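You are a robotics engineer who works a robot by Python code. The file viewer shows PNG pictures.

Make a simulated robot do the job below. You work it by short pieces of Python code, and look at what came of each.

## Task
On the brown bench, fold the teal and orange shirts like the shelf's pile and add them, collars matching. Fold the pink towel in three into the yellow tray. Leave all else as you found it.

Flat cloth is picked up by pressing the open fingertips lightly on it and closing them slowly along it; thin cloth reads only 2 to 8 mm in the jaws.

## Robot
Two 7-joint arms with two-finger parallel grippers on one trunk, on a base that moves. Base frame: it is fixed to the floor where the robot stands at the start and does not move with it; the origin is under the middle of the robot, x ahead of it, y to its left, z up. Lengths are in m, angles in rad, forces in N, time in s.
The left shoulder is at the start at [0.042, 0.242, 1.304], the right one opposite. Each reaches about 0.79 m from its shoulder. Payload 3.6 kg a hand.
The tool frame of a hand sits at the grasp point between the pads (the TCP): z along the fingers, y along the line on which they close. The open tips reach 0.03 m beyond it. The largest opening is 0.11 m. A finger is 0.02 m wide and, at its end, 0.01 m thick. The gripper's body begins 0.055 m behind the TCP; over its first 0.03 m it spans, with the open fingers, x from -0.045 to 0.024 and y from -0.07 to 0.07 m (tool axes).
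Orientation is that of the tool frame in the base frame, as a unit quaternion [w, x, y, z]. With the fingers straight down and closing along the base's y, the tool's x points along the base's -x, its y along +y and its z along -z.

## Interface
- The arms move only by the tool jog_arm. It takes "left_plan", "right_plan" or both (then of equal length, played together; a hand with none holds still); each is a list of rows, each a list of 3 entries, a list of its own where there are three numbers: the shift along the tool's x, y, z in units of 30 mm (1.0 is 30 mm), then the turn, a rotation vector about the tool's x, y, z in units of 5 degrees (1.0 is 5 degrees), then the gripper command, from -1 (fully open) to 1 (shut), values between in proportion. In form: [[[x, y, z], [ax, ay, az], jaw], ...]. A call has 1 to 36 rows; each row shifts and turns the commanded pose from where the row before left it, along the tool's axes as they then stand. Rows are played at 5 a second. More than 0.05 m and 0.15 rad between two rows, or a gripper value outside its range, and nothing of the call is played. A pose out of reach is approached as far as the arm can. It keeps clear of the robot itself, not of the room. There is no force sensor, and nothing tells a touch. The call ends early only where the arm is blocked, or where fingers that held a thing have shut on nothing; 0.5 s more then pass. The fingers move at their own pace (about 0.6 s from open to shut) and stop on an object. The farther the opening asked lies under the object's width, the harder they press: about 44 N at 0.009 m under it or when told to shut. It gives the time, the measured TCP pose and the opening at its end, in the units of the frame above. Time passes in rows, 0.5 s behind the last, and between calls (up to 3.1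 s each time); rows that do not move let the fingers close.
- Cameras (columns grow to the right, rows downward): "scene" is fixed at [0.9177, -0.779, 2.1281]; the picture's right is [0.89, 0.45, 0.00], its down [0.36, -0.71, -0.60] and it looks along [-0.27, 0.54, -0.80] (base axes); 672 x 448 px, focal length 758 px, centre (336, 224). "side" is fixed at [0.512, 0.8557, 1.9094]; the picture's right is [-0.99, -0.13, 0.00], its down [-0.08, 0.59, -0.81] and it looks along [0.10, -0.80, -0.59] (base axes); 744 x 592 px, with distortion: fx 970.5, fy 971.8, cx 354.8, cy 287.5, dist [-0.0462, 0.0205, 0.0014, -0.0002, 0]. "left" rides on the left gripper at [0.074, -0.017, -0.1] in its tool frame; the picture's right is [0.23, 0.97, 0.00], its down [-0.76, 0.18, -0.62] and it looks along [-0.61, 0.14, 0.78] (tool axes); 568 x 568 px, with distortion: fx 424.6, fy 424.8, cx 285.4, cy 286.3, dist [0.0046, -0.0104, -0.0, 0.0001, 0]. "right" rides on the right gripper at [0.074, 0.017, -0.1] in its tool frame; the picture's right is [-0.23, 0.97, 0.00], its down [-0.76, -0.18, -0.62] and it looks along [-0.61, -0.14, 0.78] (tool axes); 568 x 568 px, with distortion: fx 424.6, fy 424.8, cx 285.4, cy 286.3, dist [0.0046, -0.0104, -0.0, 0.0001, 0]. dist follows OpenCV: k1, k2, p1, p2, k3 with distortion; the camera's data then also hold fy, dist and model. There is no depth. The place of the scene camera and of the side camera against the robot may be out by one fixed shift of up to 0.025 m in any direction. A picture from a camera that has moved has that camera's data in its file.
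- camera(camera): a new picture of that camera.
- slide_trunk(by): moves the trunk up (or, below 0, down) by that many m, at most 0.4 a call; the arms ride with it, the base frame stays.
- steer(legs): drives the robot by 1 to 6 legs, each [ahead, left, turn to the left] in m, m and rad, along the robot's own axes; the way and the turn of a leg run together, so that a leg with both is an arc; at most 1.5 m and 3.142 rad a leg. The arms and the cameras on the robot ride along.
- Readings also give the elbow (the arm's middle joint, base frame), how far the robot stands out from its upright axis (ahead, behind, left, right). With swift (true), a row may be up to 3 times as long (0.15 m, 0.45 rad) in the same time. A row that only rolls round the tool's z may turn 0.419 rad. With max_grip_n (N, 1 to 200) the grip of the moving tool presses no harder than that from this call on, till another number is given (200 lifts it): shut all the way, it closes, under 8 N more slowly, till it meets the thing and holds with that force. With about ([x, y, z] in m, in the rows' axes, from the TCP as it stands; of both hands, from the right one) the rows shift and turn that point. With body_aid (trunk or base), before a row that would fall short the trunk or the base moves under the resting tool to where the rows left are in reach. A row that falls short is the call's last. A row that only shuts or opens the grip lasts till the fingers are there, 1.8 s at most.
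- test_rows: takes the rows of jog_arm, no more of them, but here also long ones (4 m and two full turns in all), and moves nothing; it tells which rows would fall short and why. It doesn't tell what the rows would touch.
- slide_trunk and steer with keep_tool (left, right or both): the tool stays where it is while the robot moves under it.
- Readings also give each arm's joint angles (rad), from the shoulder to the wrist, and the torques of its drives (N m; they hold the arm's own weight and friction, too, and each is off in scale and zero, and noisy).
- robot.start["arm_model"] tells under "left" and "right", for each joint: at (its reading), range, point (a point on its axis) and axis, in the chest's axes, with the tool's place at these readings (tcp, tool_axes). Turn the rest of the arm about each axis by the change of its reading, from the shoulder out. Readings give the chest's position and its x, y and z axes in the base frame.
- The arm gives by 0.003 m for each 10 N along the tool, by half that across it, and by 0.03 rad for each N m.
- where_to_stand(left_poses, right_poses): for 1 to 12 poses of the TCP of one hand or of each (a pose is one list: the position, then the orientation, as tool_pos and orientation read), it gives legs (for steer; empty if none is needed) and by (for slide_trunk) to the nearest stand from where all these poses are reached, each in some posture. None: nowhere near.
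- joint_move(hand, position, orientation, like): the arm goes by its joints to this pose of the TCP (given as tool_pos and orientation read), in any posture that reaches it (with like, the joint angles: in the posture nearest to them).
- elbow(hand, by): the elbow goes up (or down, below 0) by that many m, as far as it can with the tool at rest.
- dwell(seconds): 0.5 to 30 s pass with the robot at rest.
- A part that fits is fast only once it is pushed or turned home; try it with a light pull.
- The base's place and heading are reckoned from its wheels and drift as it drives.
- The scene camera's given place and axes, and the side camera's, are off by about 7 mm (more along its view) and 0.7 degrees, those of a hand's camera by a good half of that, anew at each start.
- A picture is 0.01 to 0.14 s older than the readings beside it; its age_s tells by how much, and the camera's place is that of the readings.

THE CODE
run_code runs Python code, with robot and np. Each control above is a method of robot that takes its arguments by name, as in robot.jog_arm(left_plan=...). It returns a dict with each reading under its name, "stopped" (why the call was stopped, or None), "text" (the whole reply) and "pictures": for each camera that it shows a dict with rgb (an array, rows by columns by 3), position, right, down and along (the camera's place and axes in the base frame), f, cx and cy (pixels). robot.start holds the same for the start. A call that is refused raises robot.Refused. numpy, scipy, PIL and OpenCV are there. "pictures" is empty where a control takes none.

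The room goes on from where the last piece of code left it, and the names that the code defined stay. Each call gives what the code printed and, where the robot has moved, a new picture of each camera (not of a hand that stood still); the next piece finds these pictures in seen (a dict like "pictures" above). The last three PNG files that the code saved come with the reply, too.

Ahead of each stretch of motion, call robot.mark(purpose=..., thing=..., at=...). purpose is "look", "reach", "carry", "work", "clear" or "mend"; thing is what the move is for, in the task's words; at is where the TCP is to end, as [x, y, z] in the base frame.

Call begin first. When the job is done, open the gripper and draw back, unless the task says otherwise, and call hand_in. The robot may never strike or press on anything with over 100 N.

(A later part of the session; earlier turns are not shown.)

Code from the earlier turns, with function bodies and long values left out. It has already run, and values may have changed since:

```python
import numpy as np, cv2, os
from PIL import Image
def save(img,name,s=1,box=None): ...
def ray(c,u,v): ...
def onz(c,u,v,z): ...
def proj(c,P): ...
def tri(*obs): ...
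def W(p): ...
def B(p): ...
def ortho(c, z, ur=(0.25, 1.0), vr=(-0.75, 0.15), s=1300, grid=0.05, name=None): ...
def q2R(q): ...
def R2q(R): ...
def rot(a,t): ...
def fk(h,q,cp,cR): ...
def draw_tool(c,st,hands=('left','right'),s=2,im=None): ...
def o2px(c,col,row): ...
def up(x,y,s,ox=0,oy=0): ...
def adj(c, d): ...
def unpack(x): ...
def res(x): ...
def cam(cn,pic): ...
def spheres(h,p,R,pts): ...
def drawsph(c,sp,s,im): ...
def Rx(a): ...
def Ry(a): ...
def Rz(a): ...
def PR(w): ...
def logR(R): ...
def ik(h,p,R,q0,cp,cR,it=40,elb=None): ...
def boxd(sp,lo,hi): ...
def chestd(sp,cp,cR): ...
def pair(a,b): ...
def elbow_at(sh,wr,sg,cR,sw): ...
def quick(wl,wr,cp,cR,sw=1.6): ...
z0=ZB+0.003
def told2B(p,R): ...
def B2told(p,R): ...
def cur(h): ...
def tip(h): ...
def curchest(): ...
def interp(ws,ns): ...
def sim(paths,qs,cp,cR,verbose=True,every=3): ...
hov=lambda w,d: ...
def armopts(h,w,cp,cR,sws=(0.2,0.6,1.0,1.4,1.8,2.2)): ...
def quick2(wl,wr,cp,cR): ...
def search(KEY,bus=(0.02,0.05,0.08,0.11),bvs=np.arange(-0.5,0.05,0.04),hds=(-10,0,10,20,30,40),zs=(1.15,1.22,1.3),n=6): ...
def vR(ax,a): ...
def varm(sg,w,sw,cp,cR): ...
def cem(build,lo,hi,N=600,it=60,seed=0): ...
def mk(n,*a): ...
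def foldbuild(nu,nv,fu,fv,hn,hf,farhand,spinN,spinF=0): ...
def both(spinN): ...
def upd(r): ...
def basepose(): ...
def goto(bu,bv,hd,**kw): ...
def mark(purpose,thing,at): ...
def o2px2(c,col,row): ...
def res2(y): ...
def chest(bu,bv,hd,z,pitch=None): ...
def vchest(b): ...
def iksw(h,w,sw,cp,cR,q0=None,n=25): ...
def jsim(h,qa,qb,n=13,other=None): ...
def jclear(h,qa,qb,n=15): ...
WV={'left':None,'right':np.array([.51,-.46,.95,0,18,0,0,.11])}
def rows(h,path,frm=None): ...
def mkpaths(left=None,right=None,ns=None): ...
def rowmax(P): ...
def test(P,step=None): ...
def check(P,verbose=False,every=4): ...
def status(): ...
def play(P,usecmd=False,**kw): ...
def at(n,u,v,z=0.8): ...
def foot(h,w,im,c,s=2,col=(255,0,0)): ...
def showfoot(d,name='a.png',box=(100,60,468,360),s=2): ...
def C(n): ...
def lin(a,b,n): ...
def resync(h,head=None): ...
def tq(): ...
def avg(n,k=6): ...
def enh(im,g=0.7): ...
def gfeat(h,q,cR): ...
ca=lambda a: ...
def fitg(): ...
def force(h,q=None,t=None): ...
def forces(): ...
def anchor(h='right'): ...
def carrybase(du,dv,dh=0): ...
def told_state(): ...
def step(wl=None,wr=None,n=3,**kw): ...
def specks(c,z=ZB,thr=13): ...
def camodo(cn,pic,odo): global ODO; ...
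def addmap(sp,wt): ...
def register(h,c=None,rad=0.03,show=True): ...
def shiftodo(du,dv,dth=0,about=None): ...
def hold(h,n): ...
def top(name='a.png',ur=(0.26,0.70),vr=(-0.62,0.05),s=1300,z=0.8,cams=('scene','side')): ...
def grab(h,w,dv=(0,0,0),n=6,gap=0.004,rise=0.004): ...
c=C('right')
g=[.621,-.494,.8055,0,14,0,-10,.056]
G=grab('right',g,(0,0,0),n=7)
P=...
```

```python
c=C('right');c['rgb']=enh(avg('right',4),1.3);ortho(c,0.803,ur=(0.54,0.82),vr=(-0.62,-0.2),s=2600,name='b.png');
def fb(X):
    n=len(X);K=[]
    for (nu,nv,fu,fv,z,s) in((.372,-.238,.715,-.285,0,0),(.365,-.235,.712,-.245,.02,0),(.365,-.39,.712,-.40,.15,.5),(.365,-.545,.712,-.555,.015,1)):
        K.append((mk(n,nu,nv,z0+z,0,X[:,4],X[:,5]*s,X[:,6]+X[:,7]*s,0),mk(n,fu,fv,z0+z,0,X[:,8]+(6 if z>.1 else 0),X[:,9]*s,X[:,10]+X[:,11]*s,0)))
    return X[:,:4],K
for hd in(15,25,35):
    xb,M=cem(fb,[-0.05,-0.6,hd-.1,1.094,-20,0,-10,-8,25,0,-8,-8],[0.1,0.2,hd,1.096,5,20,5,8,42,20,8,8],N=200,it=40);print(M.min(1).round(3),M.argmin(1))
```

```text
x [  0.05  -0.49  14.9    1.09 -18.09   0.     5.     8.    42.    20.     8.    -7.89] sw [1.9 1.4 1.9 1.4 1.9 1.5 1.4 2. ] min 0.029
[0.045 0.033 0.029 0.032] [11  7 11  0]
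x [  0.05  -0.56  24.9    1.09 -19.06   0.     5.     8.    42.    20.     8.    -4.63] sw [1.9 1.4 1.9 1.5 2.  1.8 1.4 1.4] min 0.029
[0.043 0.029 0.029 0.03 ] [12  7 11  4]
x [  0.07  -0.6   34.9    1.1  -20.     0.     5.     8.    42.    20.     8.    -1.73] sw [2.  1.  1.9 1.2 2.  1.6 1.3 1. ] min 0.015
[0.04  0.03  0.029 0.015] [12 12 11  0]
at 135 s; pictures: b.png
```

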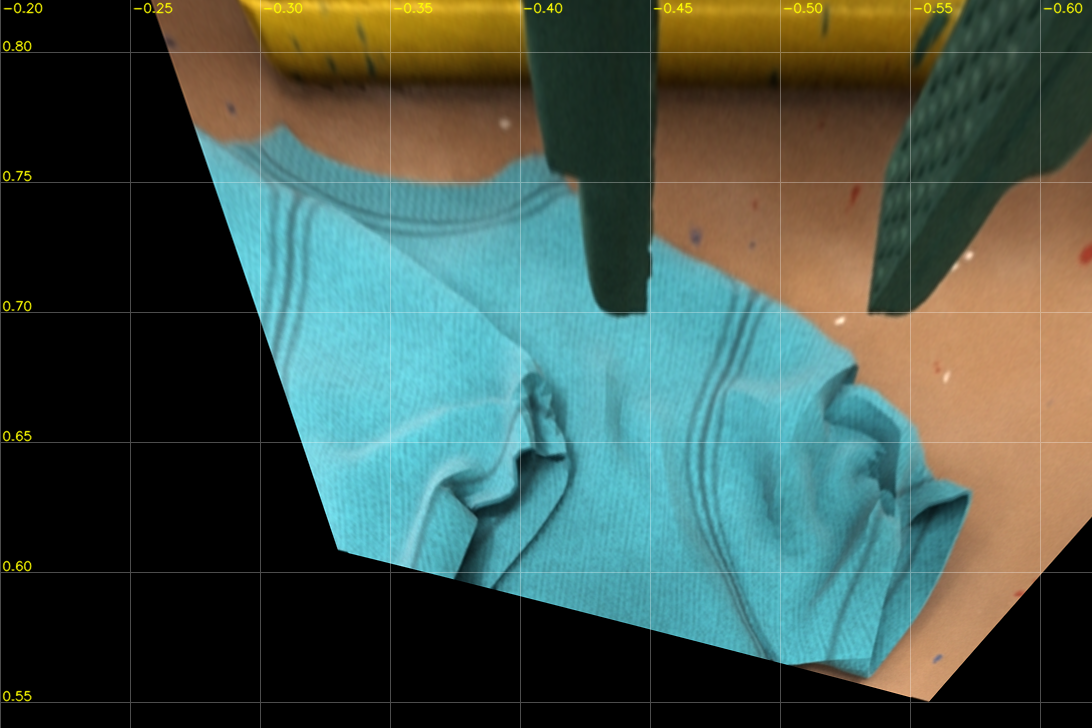

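```python
mark('reach','teal shirt',[.38,-.24,.83])
u,v,h=basepose();r=carrybase(0.05-u,-0.485-v,15-h);resync('left');resync('right')
n0=[.370,-.240,.803,0,-14,-8,-4,.036];f0=[.715,-.285,.8085,0,38,-8,-2,.036]
P=mkpaths([hov(n0,.035)],[[.66,-.42,.885,0,32,-4,0,.036],hov(f0,.035)],[14]) if 0 else {'left':interp([WV['left'],hov(n0,.035)],[14]),'right':interp([WV['right'],hov(f0,.035)],[14])}
check(P,True,6);print(rowmax(P));r=play(P)
```

```text
base [ 0.048 -0.49  15.064]
0  l q[ 2.1 -0.1 -1.8  1.8  2.5 -1.6  2. ] e0.000 el[ 0.39 -0.21  1.18] d0.42 r q[ 2.2  1.1 -2.   2.2  1.8 -1.6  1.8] e0.000 el[ 0.44 -0.91  1.15] d0.33
6  l q[ 2.   0.3 -1.9  2.1  2.3 -1.6  1.8] e0.000 el[ 0.36 -0.08  1.15] d0.36 r q[ 2.1  0.4 -2.   1.8  1.7 -1.6  2.2] e0.000 el[ 0.52 -0.72  1.16] d0.42
12  l q[ 1.9  0.7 -1.9  2.1  2.3 -1.6  1.5] e0.000 el[0.28 0.02 1.11] d0.34 r q[ 1.8 -0.2 -2.   0.9  1.6 -1.6  2. ] e0.000 el[ 0.48 -0.52  1.09] d0.57
13  l q[ 1.9  0.8 -1.9  2.1  2.3 -1.6  1.5] e0.000 el[0.28 0.03 1.11] d0.34 r q[ 1.8 -0.2 -2.   0.8  1.6 -1.6  1.9] e0.000 el[ 0.48 -0.52  1.09] d0.57
close: {('left', 'chest'): (0.017, 0), 'pair': (0.066, 13)}
{'left': (np.float64(0.025), np.float64(0.031)), 'right': (np.float64(0.04), np.float64(0.033))}
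left tip [ 0.3704 -0.2399  0.8382] err mm [0.4 0.2 0.2] deg [-0.1 -0.1  0.1] grip 0.0349 elbow [0.28 0.03 1.12] q [1.95, 0.75, -1.87, 2.14, 2.31, -1.62, 1.45]
right tip [ 0.7147 -0.2857  0.8435] err mm [-0.2 -0.7  0.1] deg [ 0.1  0.1 -0.1] grip 0.0378 elbow [ 0.48 -0.52  1.09] q [1.83, -0.24, -1.96, 0.83, 1.62, -1.57, 1.94]
t 140.2 chest [ 0.134 -0.464  1.096]
at 140 s; pictures: scene, right, left, side
```

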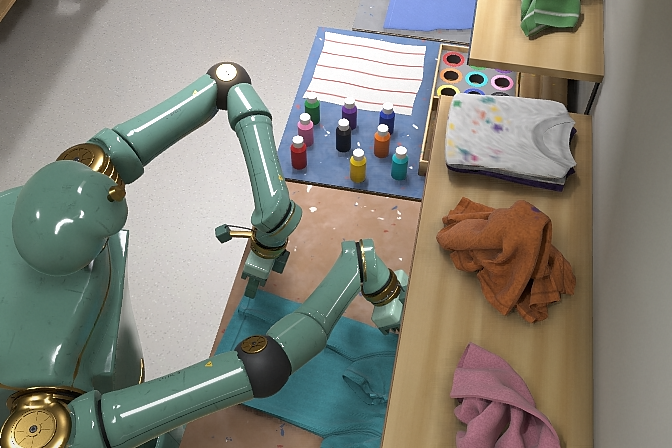

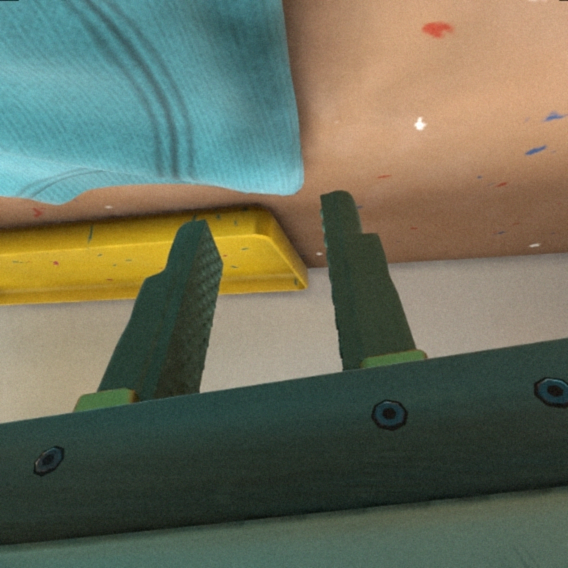

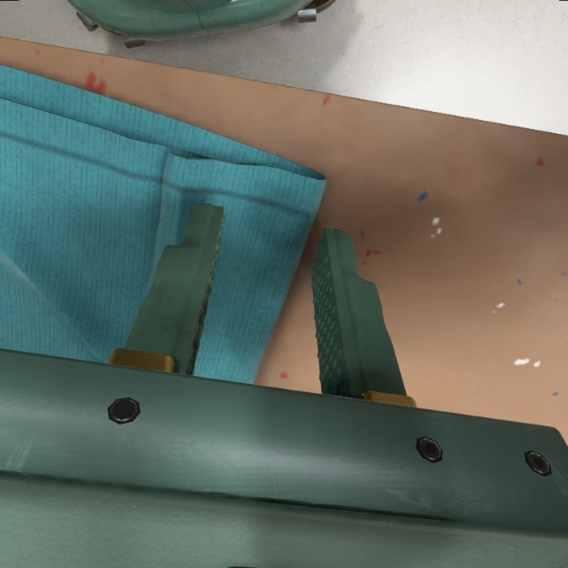

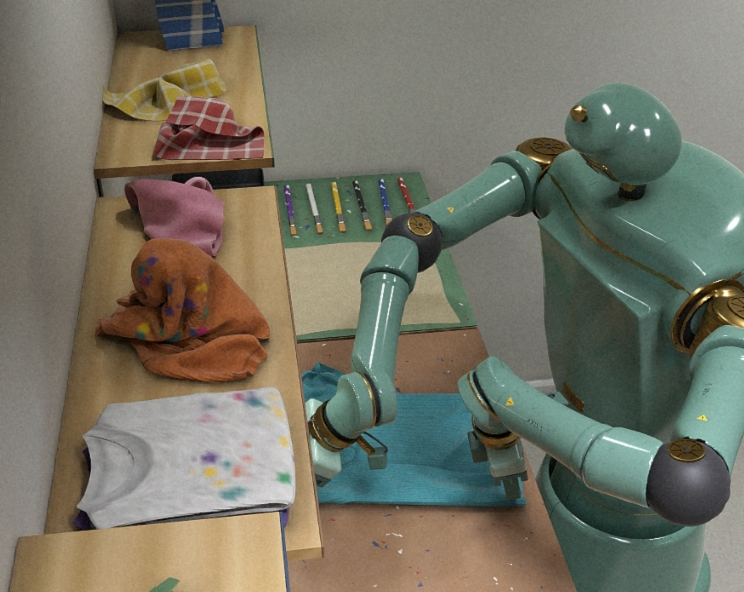

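```python
rl=register('left');rr=register('right')
print('near corner',at('left',326,179,0.801),'edge',at('left',257,380,0.801),'far corner',at('right',302,190,0.806),'edge',at('right',296,100,0.802),at('right',283,3,0.802))
showfoot({'left':n0,'right':f0},box=(120,40,460,300))
```

```text
left n 6 / 7 true-told at tip (u,v,rot,z) [-2.7  6.   5.8  2.2] sd [1.3 1.1 9.2 1.9] rms 1.15
right n 1 / 6 true-told at tip (u,v,rot,z) [-7.4  2.8  0.   0. ] sd [13.8  5.7 15.   4. ] rms 0.0
near corner [ 0.3509 -0.2233  0.801 ] edge [ 0.4594 -0.2395  0.801 ] far corner [ 0.7627 -0.2813  0.806 ] edge [ 0.7032 -0.2728  0.802 ] [ 0.6656 -0.2689  0.802 ]
at 140 s; pictures: a.png
```

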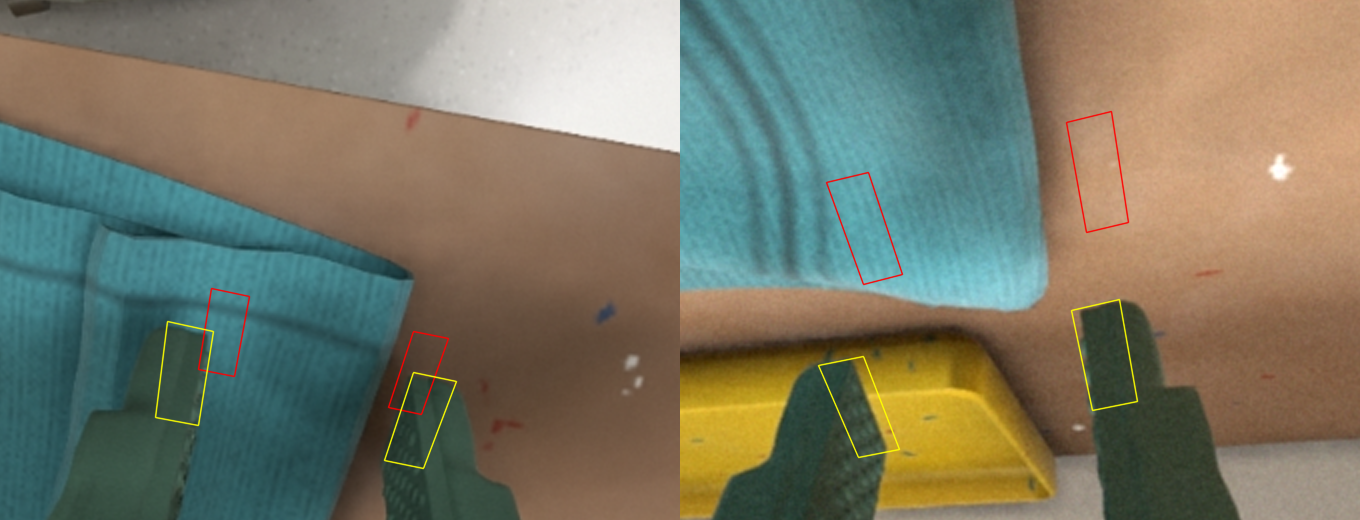

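```python
shiftodo(-0.003,0.005)
n0=[.367,-.2345,.8038,0,-14,-8,-5,.036];f0=[.711,-.282,.8092,0,38,-8,-3,.036]
r=play(mkpaths([n0],[f0],[5]),usecmd=False);forces()
```

```text
left tip [ 0.3667 -0.2343  0.8039] err mm [-0.2  0.2  0.1] deg [-0.1  0.1 -0. ] grip 0.0349 elbow [0.28 0.03 1.09] q [1.86, 0.74, -1.89, 2.12, 2.2, -1.58, 1.42]
right tip [ 0.7114 -0.2812  0.809 ] err mm [ 0.4  0.7 -0.2] deg [0.  0.1 0.4] grip 0.0378 elbow [ 0.47 -0.51  1.06] q [1.76, -0.26, -1.98, 0.77, 1.56, -1.52, 1.93]
t 141.7 chest [ 0.131 -0.459  1.096]
F left [-0.4  0.   0.8] right [-0.6 -0.2 -0.3]
at 142 s; pictures: scene, right, left, side
```

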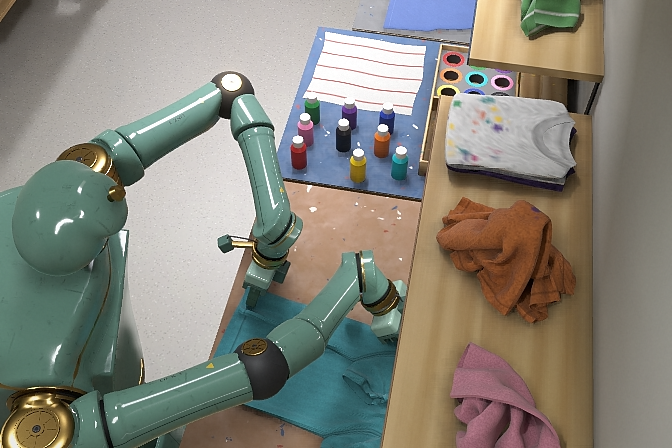

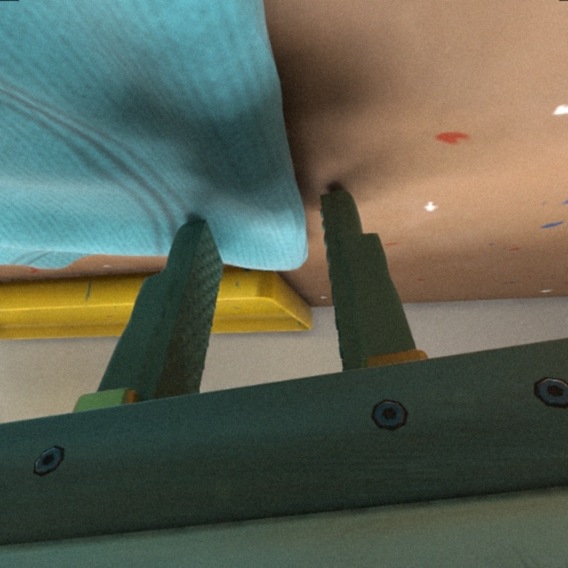

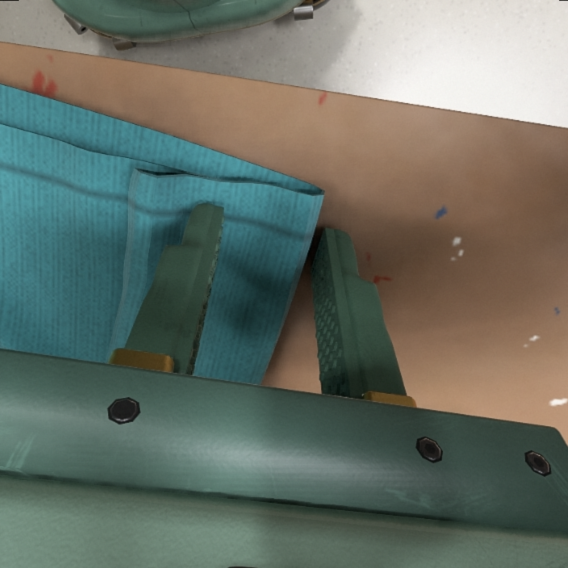

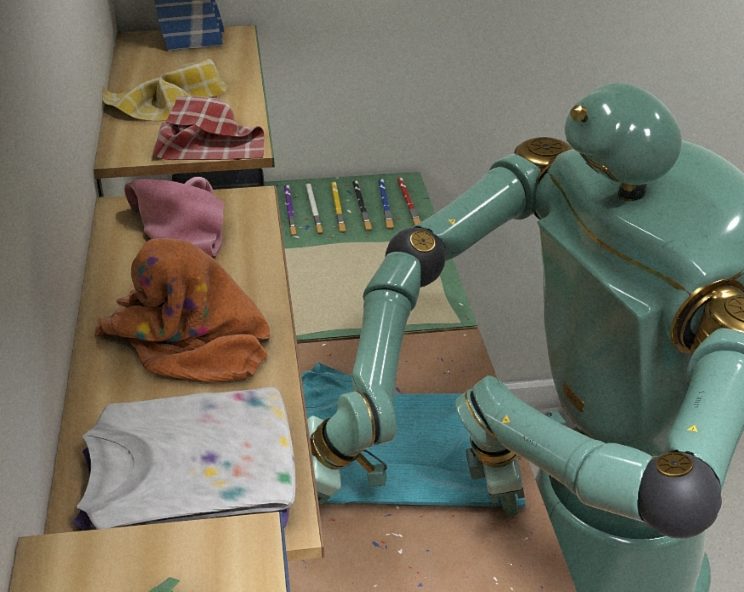

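```python
n0=[.367,-.2345,.8020,0,-14,-3,-5,.035];f0=[.711,-.283,.8066,0,38,-3,-3,.037]
r=step(n0,f0,2);status();forces()
fl,fr=force('left')[2],force('right')[2]
if fl<7 and fr<7:
    n1=[.366,-.2455,.8022,0,-14,-4,-5,.009];f1=[.7105,-.294,.8066,0,38,-4,-3,.009]
    r=play({'left':lin(n0,n1,6),'right':lin(f0,f1,6)},usecmd=True);forces()
```

```text
left tip [ 0.3663 -0.2344  0.8029] err mm [-0.7 -0.1  0.9] deg [ 0.3 -0.1 -0. ] grip 0.0349 elbow [0.29 0.02 1.1 ] q [1.9, 0.68, -1.93, 2.13, 2.18, -1.61, 1.52]
right tip [ 0.7118 -0.2822  0.8069] err mm [0.7 0.9 0.2] deg [-0.1 -0.2 -0.1] grip 0.0378 elbow [ 0.48 -0.52  1.07] q [1.78, -0.2, -1.98, 0.89, 1.51, -1.46, 2.02]
t 142.7 chest [ 0.131 -0.459  1.096]
F left [0.4 0.1 3.4] right [-0.6 -0.6  1.1]
left tip [ 0.3656 -0.2455  0.8035] err mm [-0.5 -0.   1.4] deg [ 0.  -0.3  0. ] grip 0.009 elbow [0.3  0.01 1.1 ] q [1.89, 0.66, -1.92, 2.13, 2.18, -1.6, 1.53]
right tip [ 0.7108 -0.2935  0.8073] err mm [0.1 0.5 0.6] deg [-0.1 -0.3  0.2] grip 0.009 elbow [ 0.49 -0.53  1.08] q [1.8, -0.17, -2.02, 0.96, 1.54, -1.46, 2.05]
t 144.4 chest [ 0.131 -0.459  1.096]
F left [0.4 1.  4.7] right [-0.3  0.5  2. ]
at 145 s; pictures: scene, right, left, side
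```

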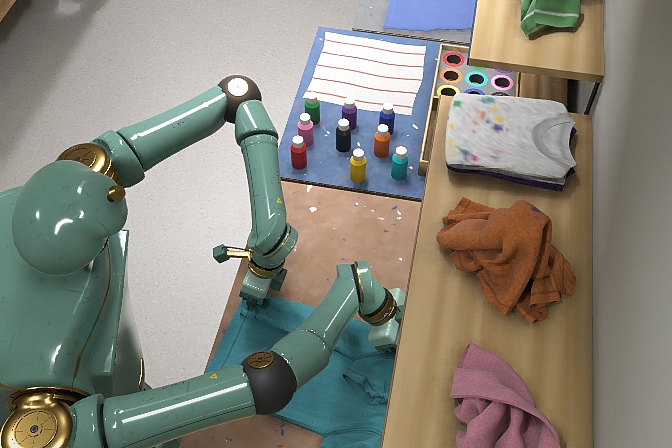

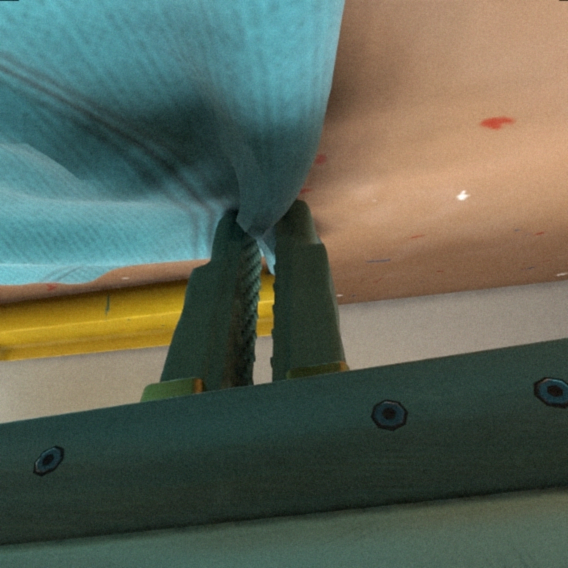

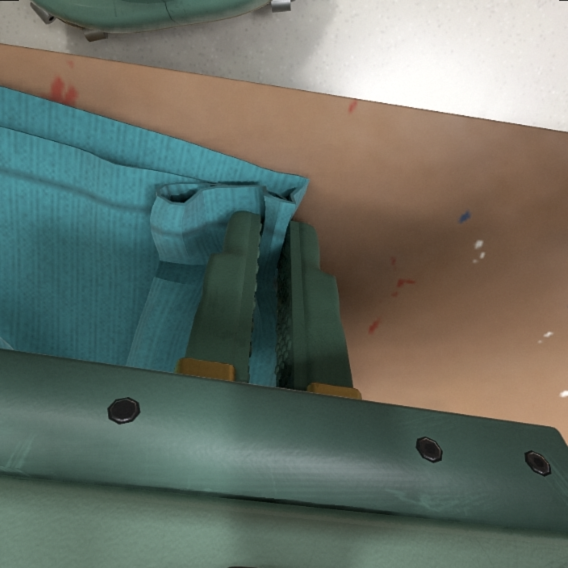

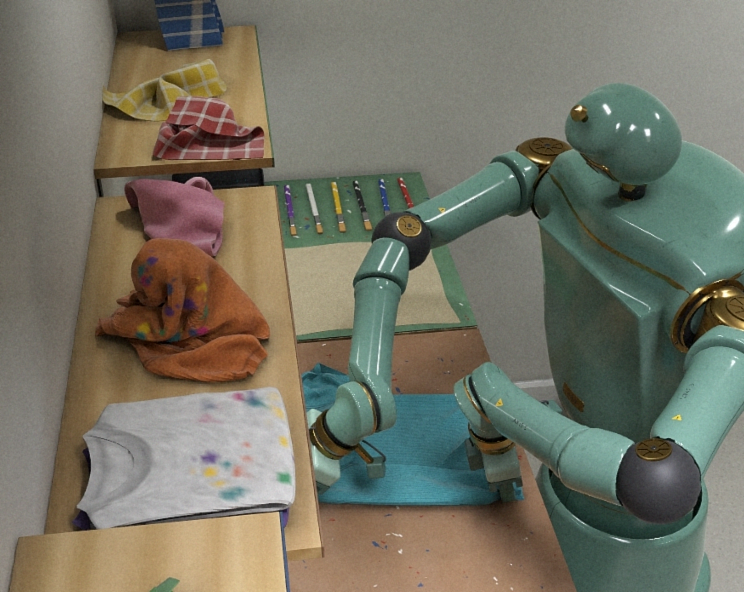

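```python
mark('work','teal shirt',[.69,-.56,.84])
n2=[.366,-.2455,.806,0,-14,-4,-5,0];f2=[.7105,-.294,.810,0,38,-4,-3,0]
Pl=np.vstack([[n2],[n2],interp([n2,[.363,-.243,.820,0,-14,0,1,0]],[6])]);Pr=np.vstack([[f2],[f2],interp([f2,[.710,-.246,.824,0,39,0,5,0]],[6])])
P={'left':Pl,'right':Pr};check(P);r=play(P,usecmd=True,max_grip_n=12);forces();top(vr=(-0.65,-0.15),s=1500)
```

```text
close: {('right', 'bench'): (0.049, 1), 'pair': (0.057, 7)}
left tip [ 0.3625 -0.2429  0.8201] err mm [-0.4 -0.   0.1] deg [ 0.1  0.1 -0.4] grip 0.0043 elbow [0.3  0.01 1.12] q [1.97, 0.64, -1.95, 2.16, 2.24, -1.61, 1.67]
right tip [ 0.7106 -0.2456  0.8236] err mm [ 0.5  0.3 -0.5] deg [ 0.1 -0.3  0.1] grip 0.004 elbow [ 0.48 -0.52  1.08] q [1.8, -0.21, -1.96, 0.89, 1.46, -1.33, 1.89]
t 146.7 chest [ 0.131 -0.459  1.096]
F left [-0.1 -0.1 -0. ] right [-1.6 -1.5  0.2]
at 147 s; pictures: scene, right, left, side, a.png
```

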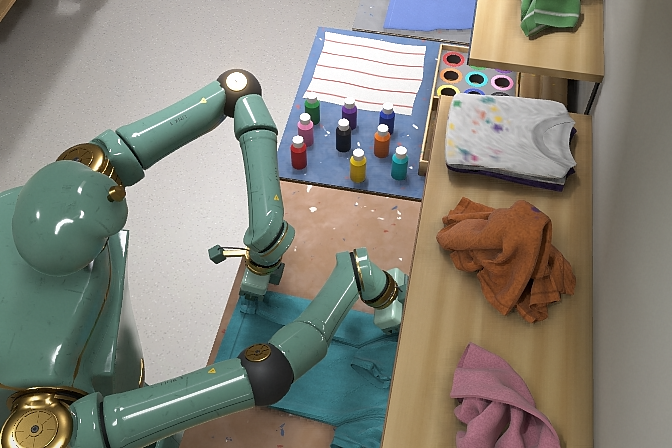

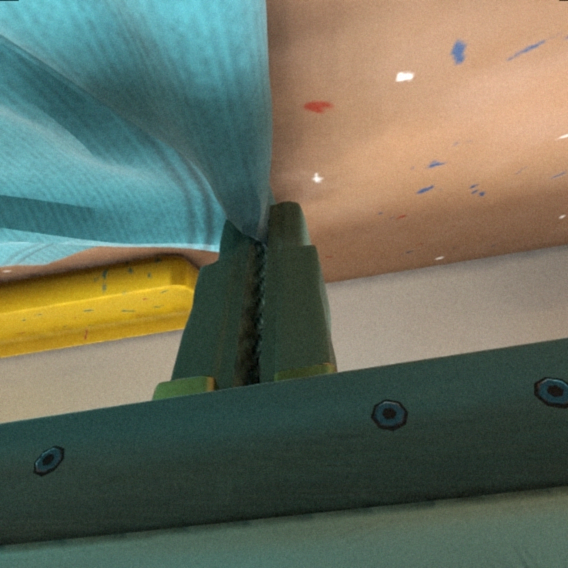

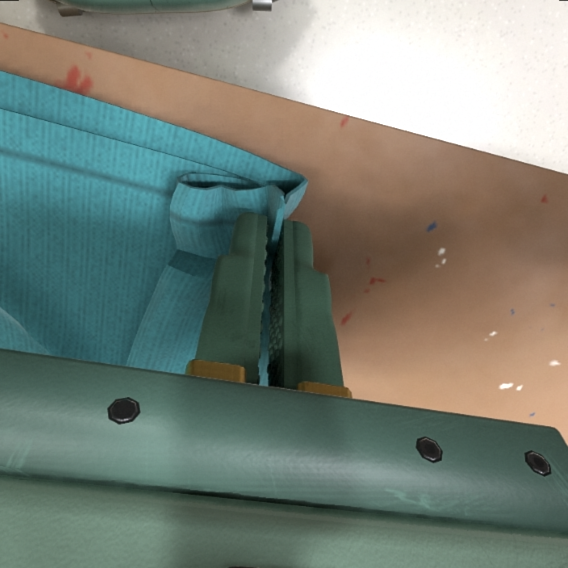

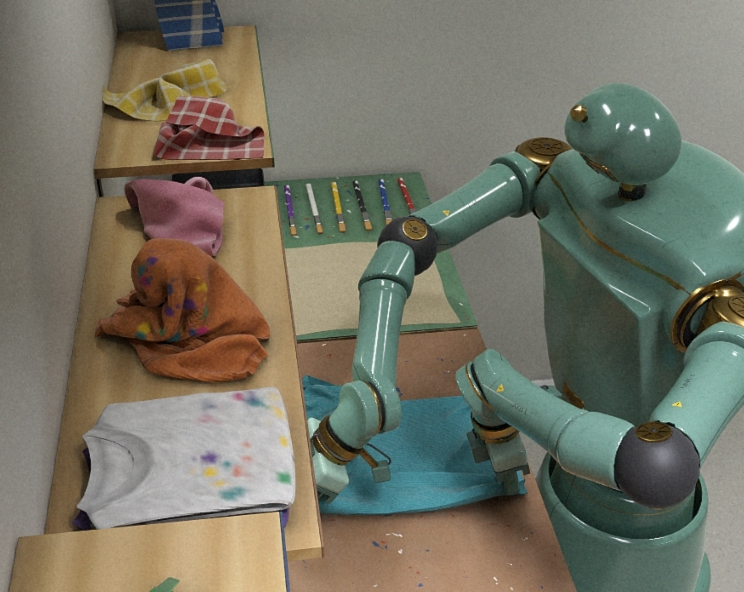

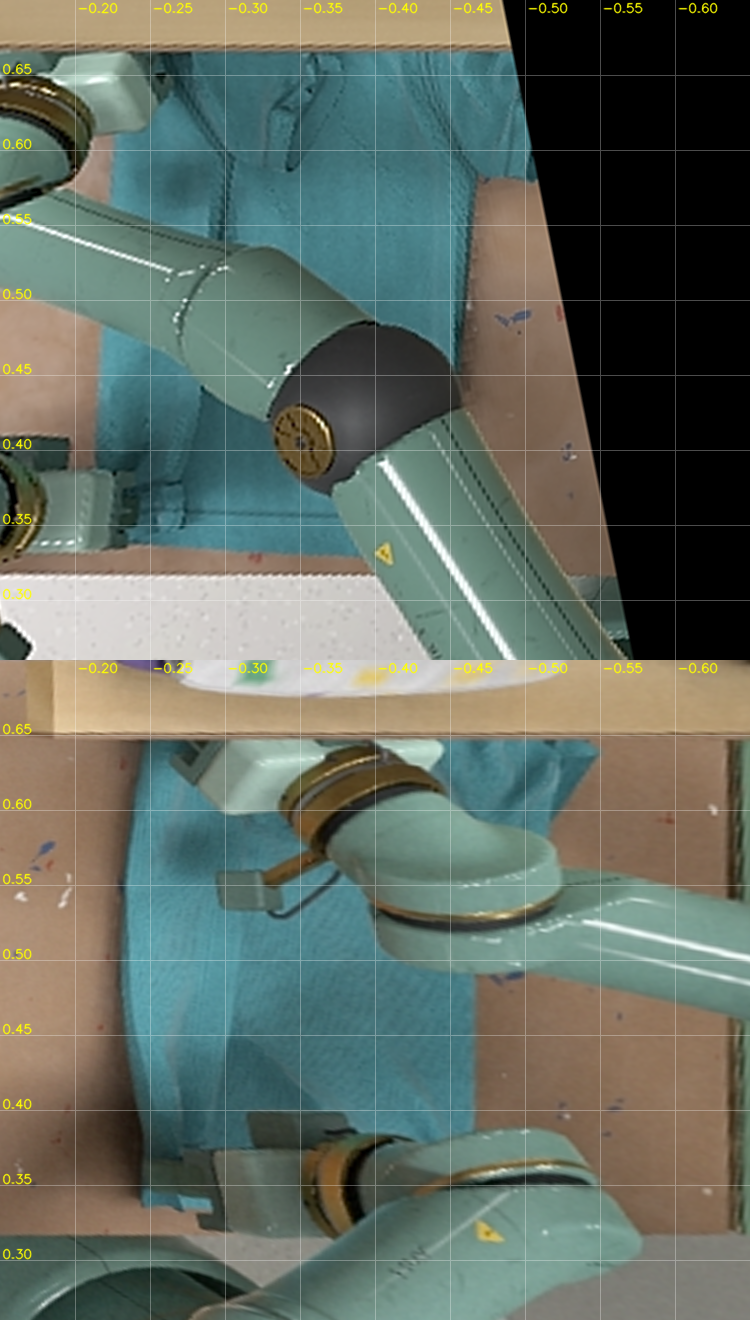

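```python
Lw=[[.363,-.315,.888,0,-15,0,3,0],[.363,-.392,.958,0,-16,0,5,0]];Rw=[[.708,-.317,.892,0,44,3,4,0],[.707,-.394,.960,0,49,8,2,0]]
Lw2=[[.363,-.470,.884,0,-17,0,8,0],[.363,-.545,.814,0,-18,0,10,0]];Rw2=[[.708,-.472,.886,0,45,14,1,0],[.710,-.547,.820,0,41,20,0,0]]
Pall=mkpaths(Lw+Lw2,Rw+Rw2,[5,5,6,6]);check(Pall,True,7);test(Pall)
```

```text
0  l q[ 2.   0.6 -1.9  2.2  2.3 -1.6  1.7] e0.000 el[0.3  0.   1.13] d0.34 r q[ 1.8 -0.2 -2.   0.9  1.5 -1.3  1.9] e0.000 el[ 0.48 -0.53  1.08] d0.56
7  l q[ 2.2  0.3 -1.8  2.   2.7 -1.6  1.9] e0.000 el[ 0.34 -0.09  1.21] d0.37 r q[ 2.1  0.3 -2.   1.7  1.4 -1.5  2.3] e0.000 el[ 0.51 -0.66  1.18] d0.45
14  l q[ 2.1 -0.  -1.8  1.8  2.6 -1.5  2. ] e0.000 el[ 0.38 -0.17  1.19] d0.41 r q[ 2.1  0.6 -2.   1.9  1.1 -1.3  2.4] e0.000 el[ 0.51 -0.77  1.15] d0.39
21  l q[ 2.  -0.3 -1.9  1.5  2.5 -1.4  2. ] e0.000 el[ 0.4  -0.26  1.12] d0.47 r q[ 1.9  0.9 -2.1  2.   0.8 -1.   2.2] e0.000 el[ 0.48 -0.85  1.1 ] d0.38
close: {'pair': (0.044, 9), ('left', 'chest'): (0.016, 14), ('right', 'shelf'): (0.027, 9)}
test (step 1): every row is in reach {'left': (np.float64(0.026), np.float64(0.01)), 'right': (np.float64(0.026), np.float64(0.03))}
at 147 s; pictures: scene, side
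```

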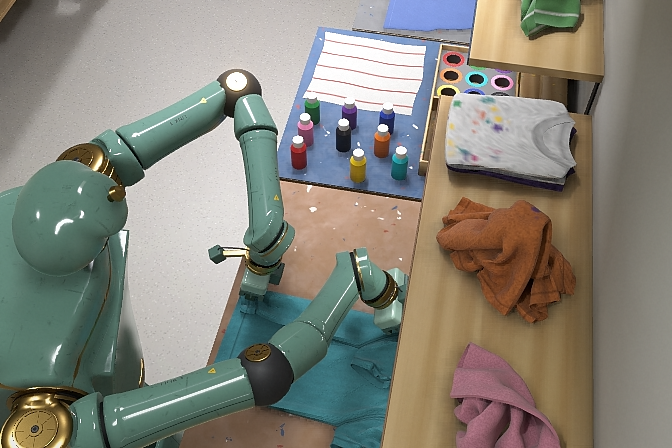

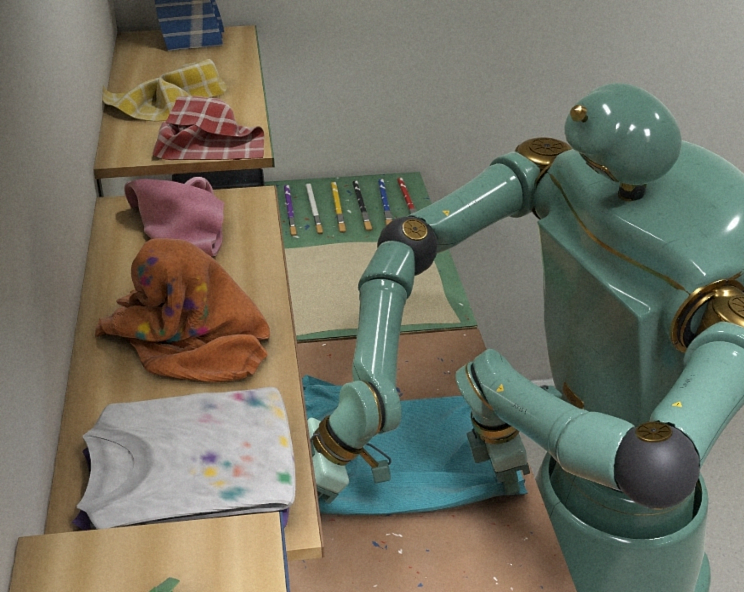

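```python
Lw=[[.362,-.315,.888,0,-15,0,3,0],[.361,-.392,.958,0,-16,0,5,0]];Rw=[[.709,-.317,.892,0,44,3,4,0],[.708,-.394,.960,0,50,8,2,0]]
P=mkpaths(Lw,Rw,[5,6]);r=play(P,usecmd=True);forces()
a=enh(avg('scene',3),0.8);b=enh(avg('side',3),0.8)
Image.fromarray(np.hstack([cv2.resize(a[270:448,190:420],None,fx=3.5,fy=3.5,interpolation=cv2.INTER_CUBIC),cv2.resize(b[310:488,290:540],None,fx=3.5,fy=3.5,interpolation=cv2.INTER_CUBIC)])).save('b.png')
```

```text
left tip [ 0.3602 -0.3928  0.9583] err mm [-0.9 -0.9  0.4] deg [ 0.3 -0.2 -0.1] grip 0.0043 elbow [ 0.35 -0.11  1.22] q [2.27, 0.2, -1.74, 1.96, 2.74, -1.65, 1.94]
right tip [ 0.7087 -0.3938  0.9598] err mm [ 0.7  0.2 -0.2] deg [-0.1 -0.1 -0. ] grip 0.004 elbow [ 0.51 -0.69  1.19] q [2.18, 0.36, -2.0, 1.78, 1.35, -1.47, 2.35]
t 149.5 chest [ 0.131 -0.459  1.097]
F left [0.6 0.3 2. ] right [-1.4 -0.3 -0.2]
at 150 s; pictures: scene, right, left, side, b.png
```

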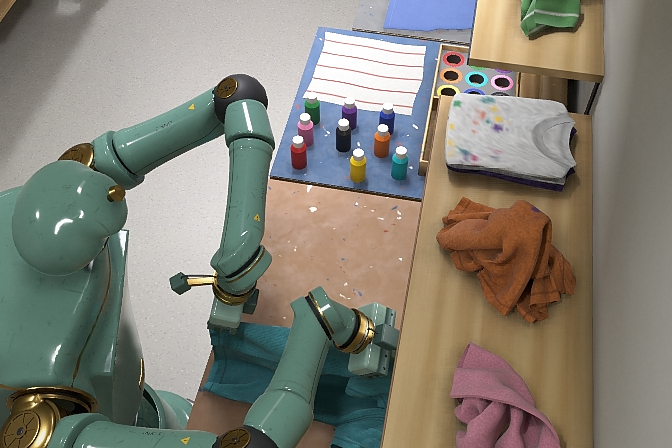

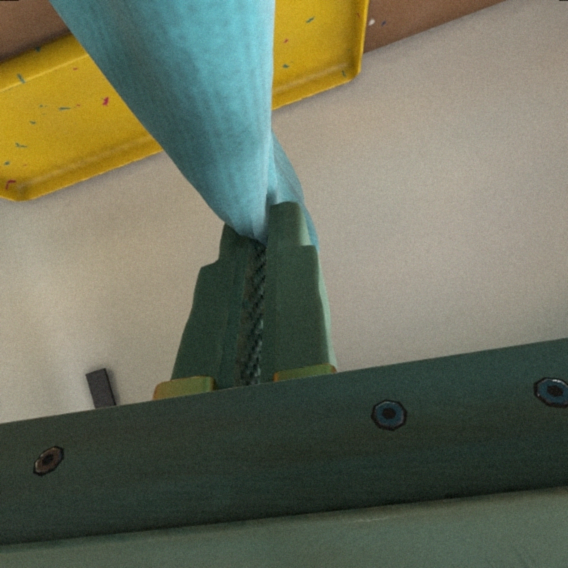

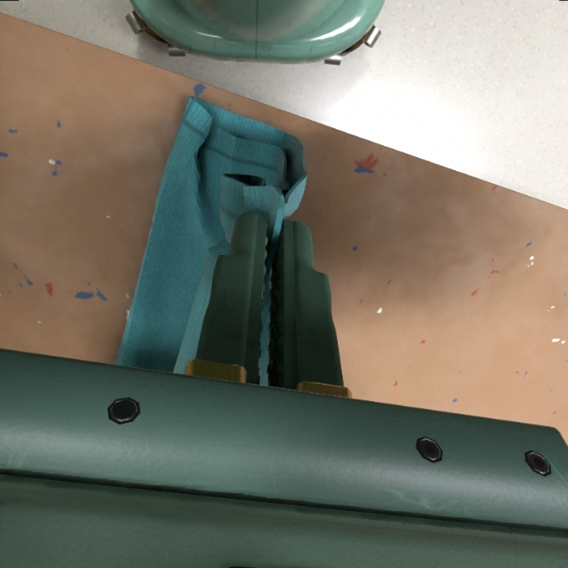

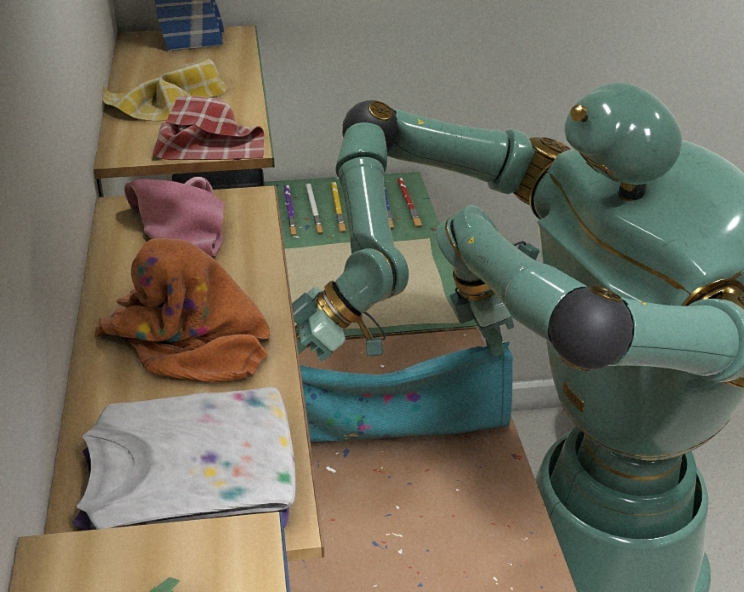

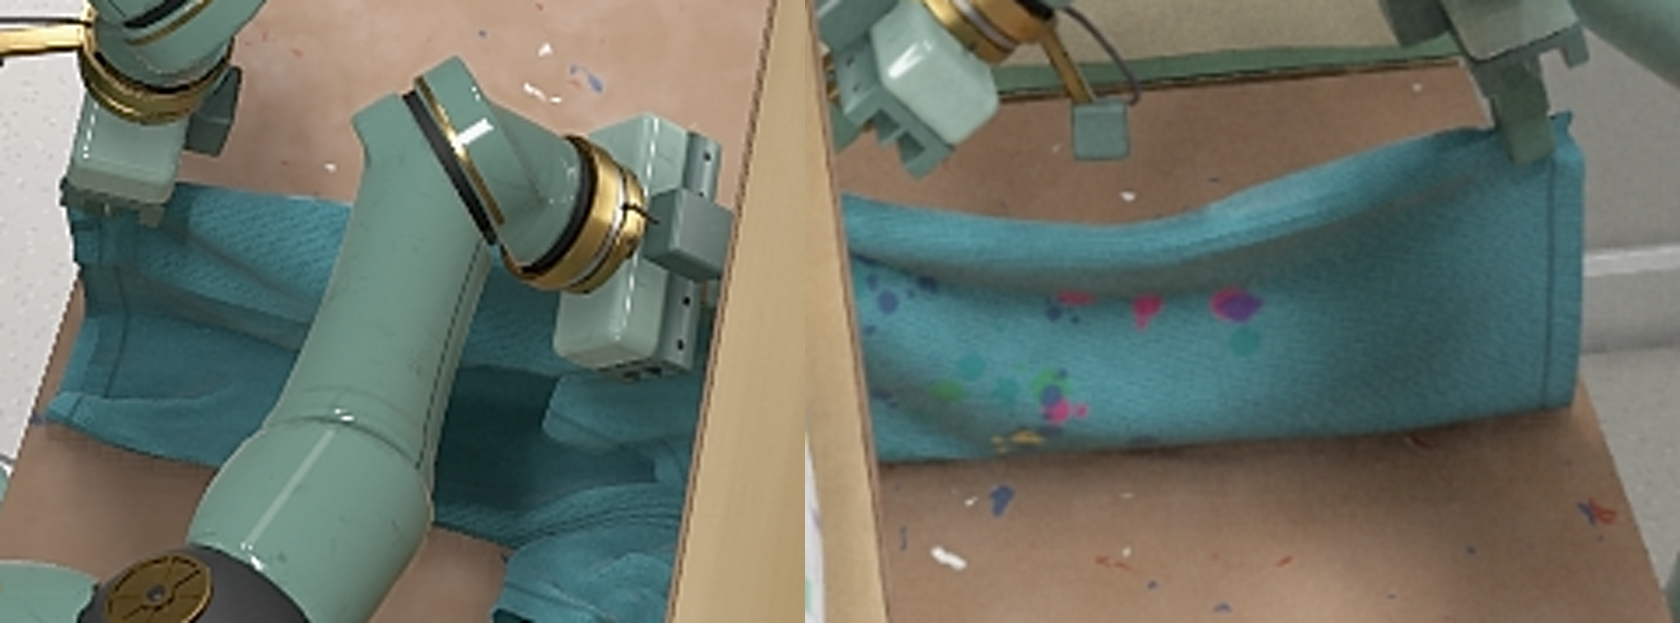

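```python
print(WV)
print(status())
import inspect
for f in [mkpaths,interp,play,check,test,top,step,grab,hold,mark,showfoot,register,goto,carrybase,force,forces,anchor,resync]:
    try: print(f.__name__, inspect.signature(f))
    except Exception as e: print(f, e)
for n in ['scene','side','left','right']:
    c=C(n)
print(type(c), c.keys() if hasattr(c,'keys') else dir(c))
save(C('scene')['rgb'],'a_scene.png',2)
save(C('side')['rgb'],'a_side.png',1.5)
```

```text
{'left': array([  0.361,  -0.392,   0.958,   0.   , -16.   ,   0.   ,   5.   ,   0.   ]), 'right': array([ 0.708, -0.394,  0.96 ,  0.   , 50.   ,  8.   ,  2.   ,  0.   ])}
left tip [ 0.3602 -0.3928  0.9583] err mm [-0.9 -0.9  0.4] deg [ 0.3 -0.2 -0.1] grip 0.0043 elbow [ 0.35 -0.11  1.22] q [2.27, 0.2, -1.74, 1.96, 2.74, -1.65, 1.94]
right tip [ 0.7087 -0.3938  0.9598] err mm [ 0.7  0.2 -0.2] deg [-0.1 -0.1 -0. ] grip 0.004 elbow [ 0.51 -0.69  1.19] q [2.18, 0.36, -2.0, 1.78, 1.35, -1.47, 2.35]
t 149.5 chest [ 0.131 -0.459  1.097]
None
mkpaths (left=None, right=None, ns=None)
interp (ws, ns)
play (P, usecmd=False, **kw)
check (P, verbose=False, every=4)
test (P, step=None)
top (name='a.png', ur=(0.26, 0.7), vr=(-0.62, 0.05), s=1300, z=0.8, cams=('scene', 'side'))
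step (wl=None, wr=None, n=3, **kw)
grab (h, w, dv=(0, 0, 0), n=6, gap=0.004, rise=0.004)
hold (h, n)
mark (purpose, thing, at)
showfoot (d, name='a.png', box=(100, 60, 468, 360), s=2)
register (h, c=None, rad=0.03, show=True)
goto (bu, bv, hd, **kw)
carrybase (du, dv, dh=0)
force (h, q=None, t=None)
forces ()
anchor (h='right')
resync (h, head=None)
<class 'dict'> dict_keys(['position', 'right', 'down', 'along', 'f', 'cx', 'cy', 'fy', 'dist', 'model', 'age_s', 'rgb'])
at 150 s; pictures: a_scene.png, a_side.png
```

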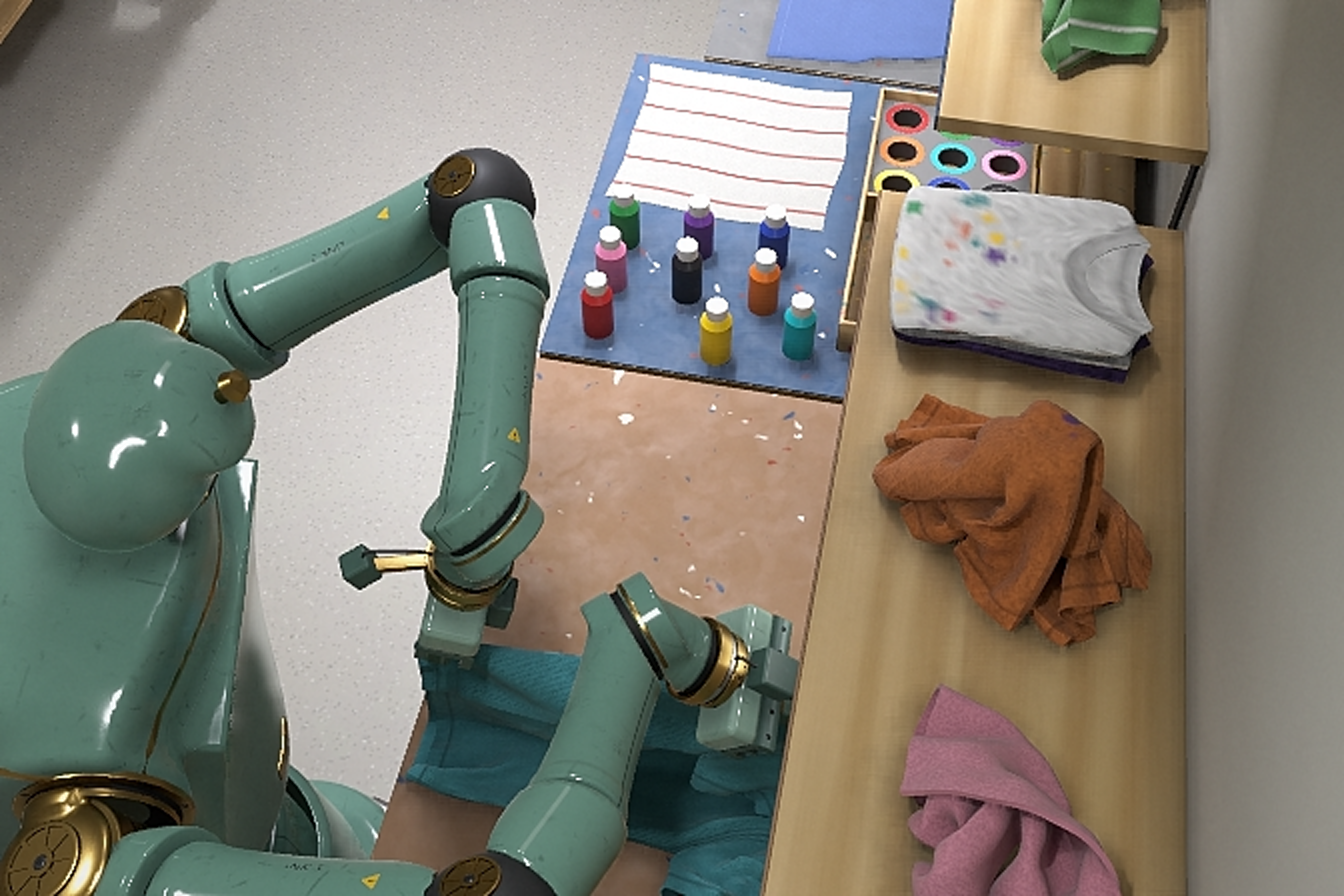

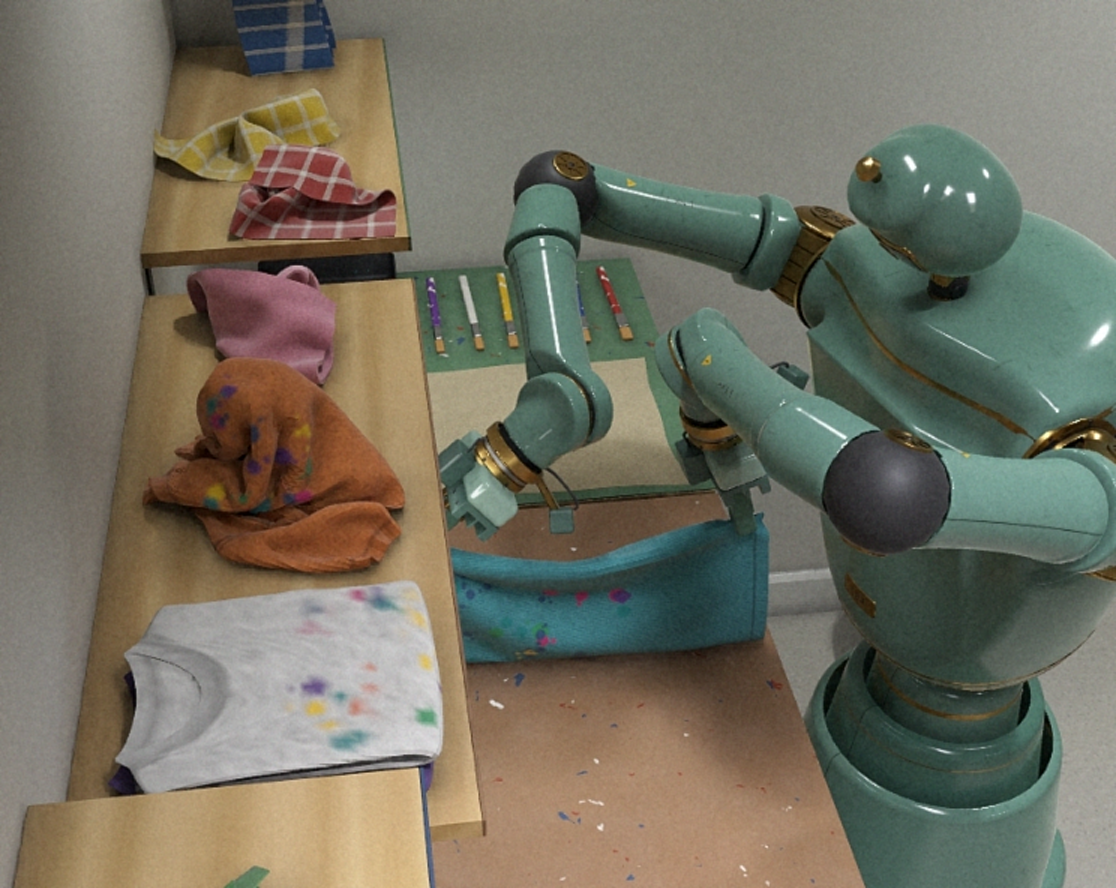

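```python
Lw2=[np.array([.363,-.470,.884,0,-17,0,8,0]),np.array([.363,-.545,.814,0,-18,0,10,0])]
Rw2=[np.array([.708,-.472,.886,0,45,14,1,0]),np.array([.710,-.547,.820,0,41,20,0,0])]
P=mkpaths(Lw2,Rw2,[6,6])
print(rowmax(P)); print(check(P)); 
mark('work','teal shirt',[.363,-.545,.814])
r=play(P,usecmd=True)
print(r['stopped']); status(); print(forces())
```

```text
{'left': (np.float64(0.023), np.float64(0.012)), 'right': (np.float64(0.024), np.float64(0.03))}
close: {('left', 'chest'): (0.016, 4), ('right', 'shelf'): (0.031, 0), 'pair': (0.046, 0)}
{'left': array([ 1.94062325, -0.31065322, -1.89258182,  1.54866333,  2.44429432, -1.40407286,  2.0016147 ]), 'right': array([ 1.92714617,  0.89466501, -2.10817112,  1.97117769,  0.83142688, -0.99120437,  2.26072788])}
left tip [ 0.3619 -0.5451  0.8139] err mm [-1.2 -0.3 -0. ] deg [ 0.3 -0.1 -0.2] grip 0.0043 elbow [ 0.4  -0.26  1.11] q [1.9, -0.3, -1.85, 1.55, 2.41, -1.47, 2.06]
right tip [ 0.7112 -0.5467  0.8197] err mm [ 1.1  0.3 -0.4] deg [-0.1 -0.2  0.2] grip 0.004 elbow [ 0.48 -0.85  1.1 ] q [1.93, 0.9, -2.11, 1.97, 0.83, -0.99, 2.26]
t 152.9 chest [ 0.132 -0.459  1.095]
None
left tip [ 0.3619 -0.5451  0.8139] err mm [-1.2 -0.3 -0. ] deg [ 0.3 -0.1 -0.2] grip 0.0043 elbow [ 0.4  -0.26  1.11] q [1.9, -0.3, -1.85, 1.55, 2.41, -1.47, 2.06]
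right tip [ 0.7112 -0.5467  0.8197] err mm [ 1.1  0.3 -0.4] deg [-0.1 -0.2  0.2] grip 0.004 elbow [ 0.48 -0.85  1.1 ] q [1.93, 0.9, -2.11, 1.97, 0.83, -0.99, 2.26]
t 152.9 chest [ 0.132 -0.459  1.095]
F left [-0.   0.9  0.9] right [-0.2  0.6 -0.8]
None
at 153 s; pictures: scene, right, left, side
```

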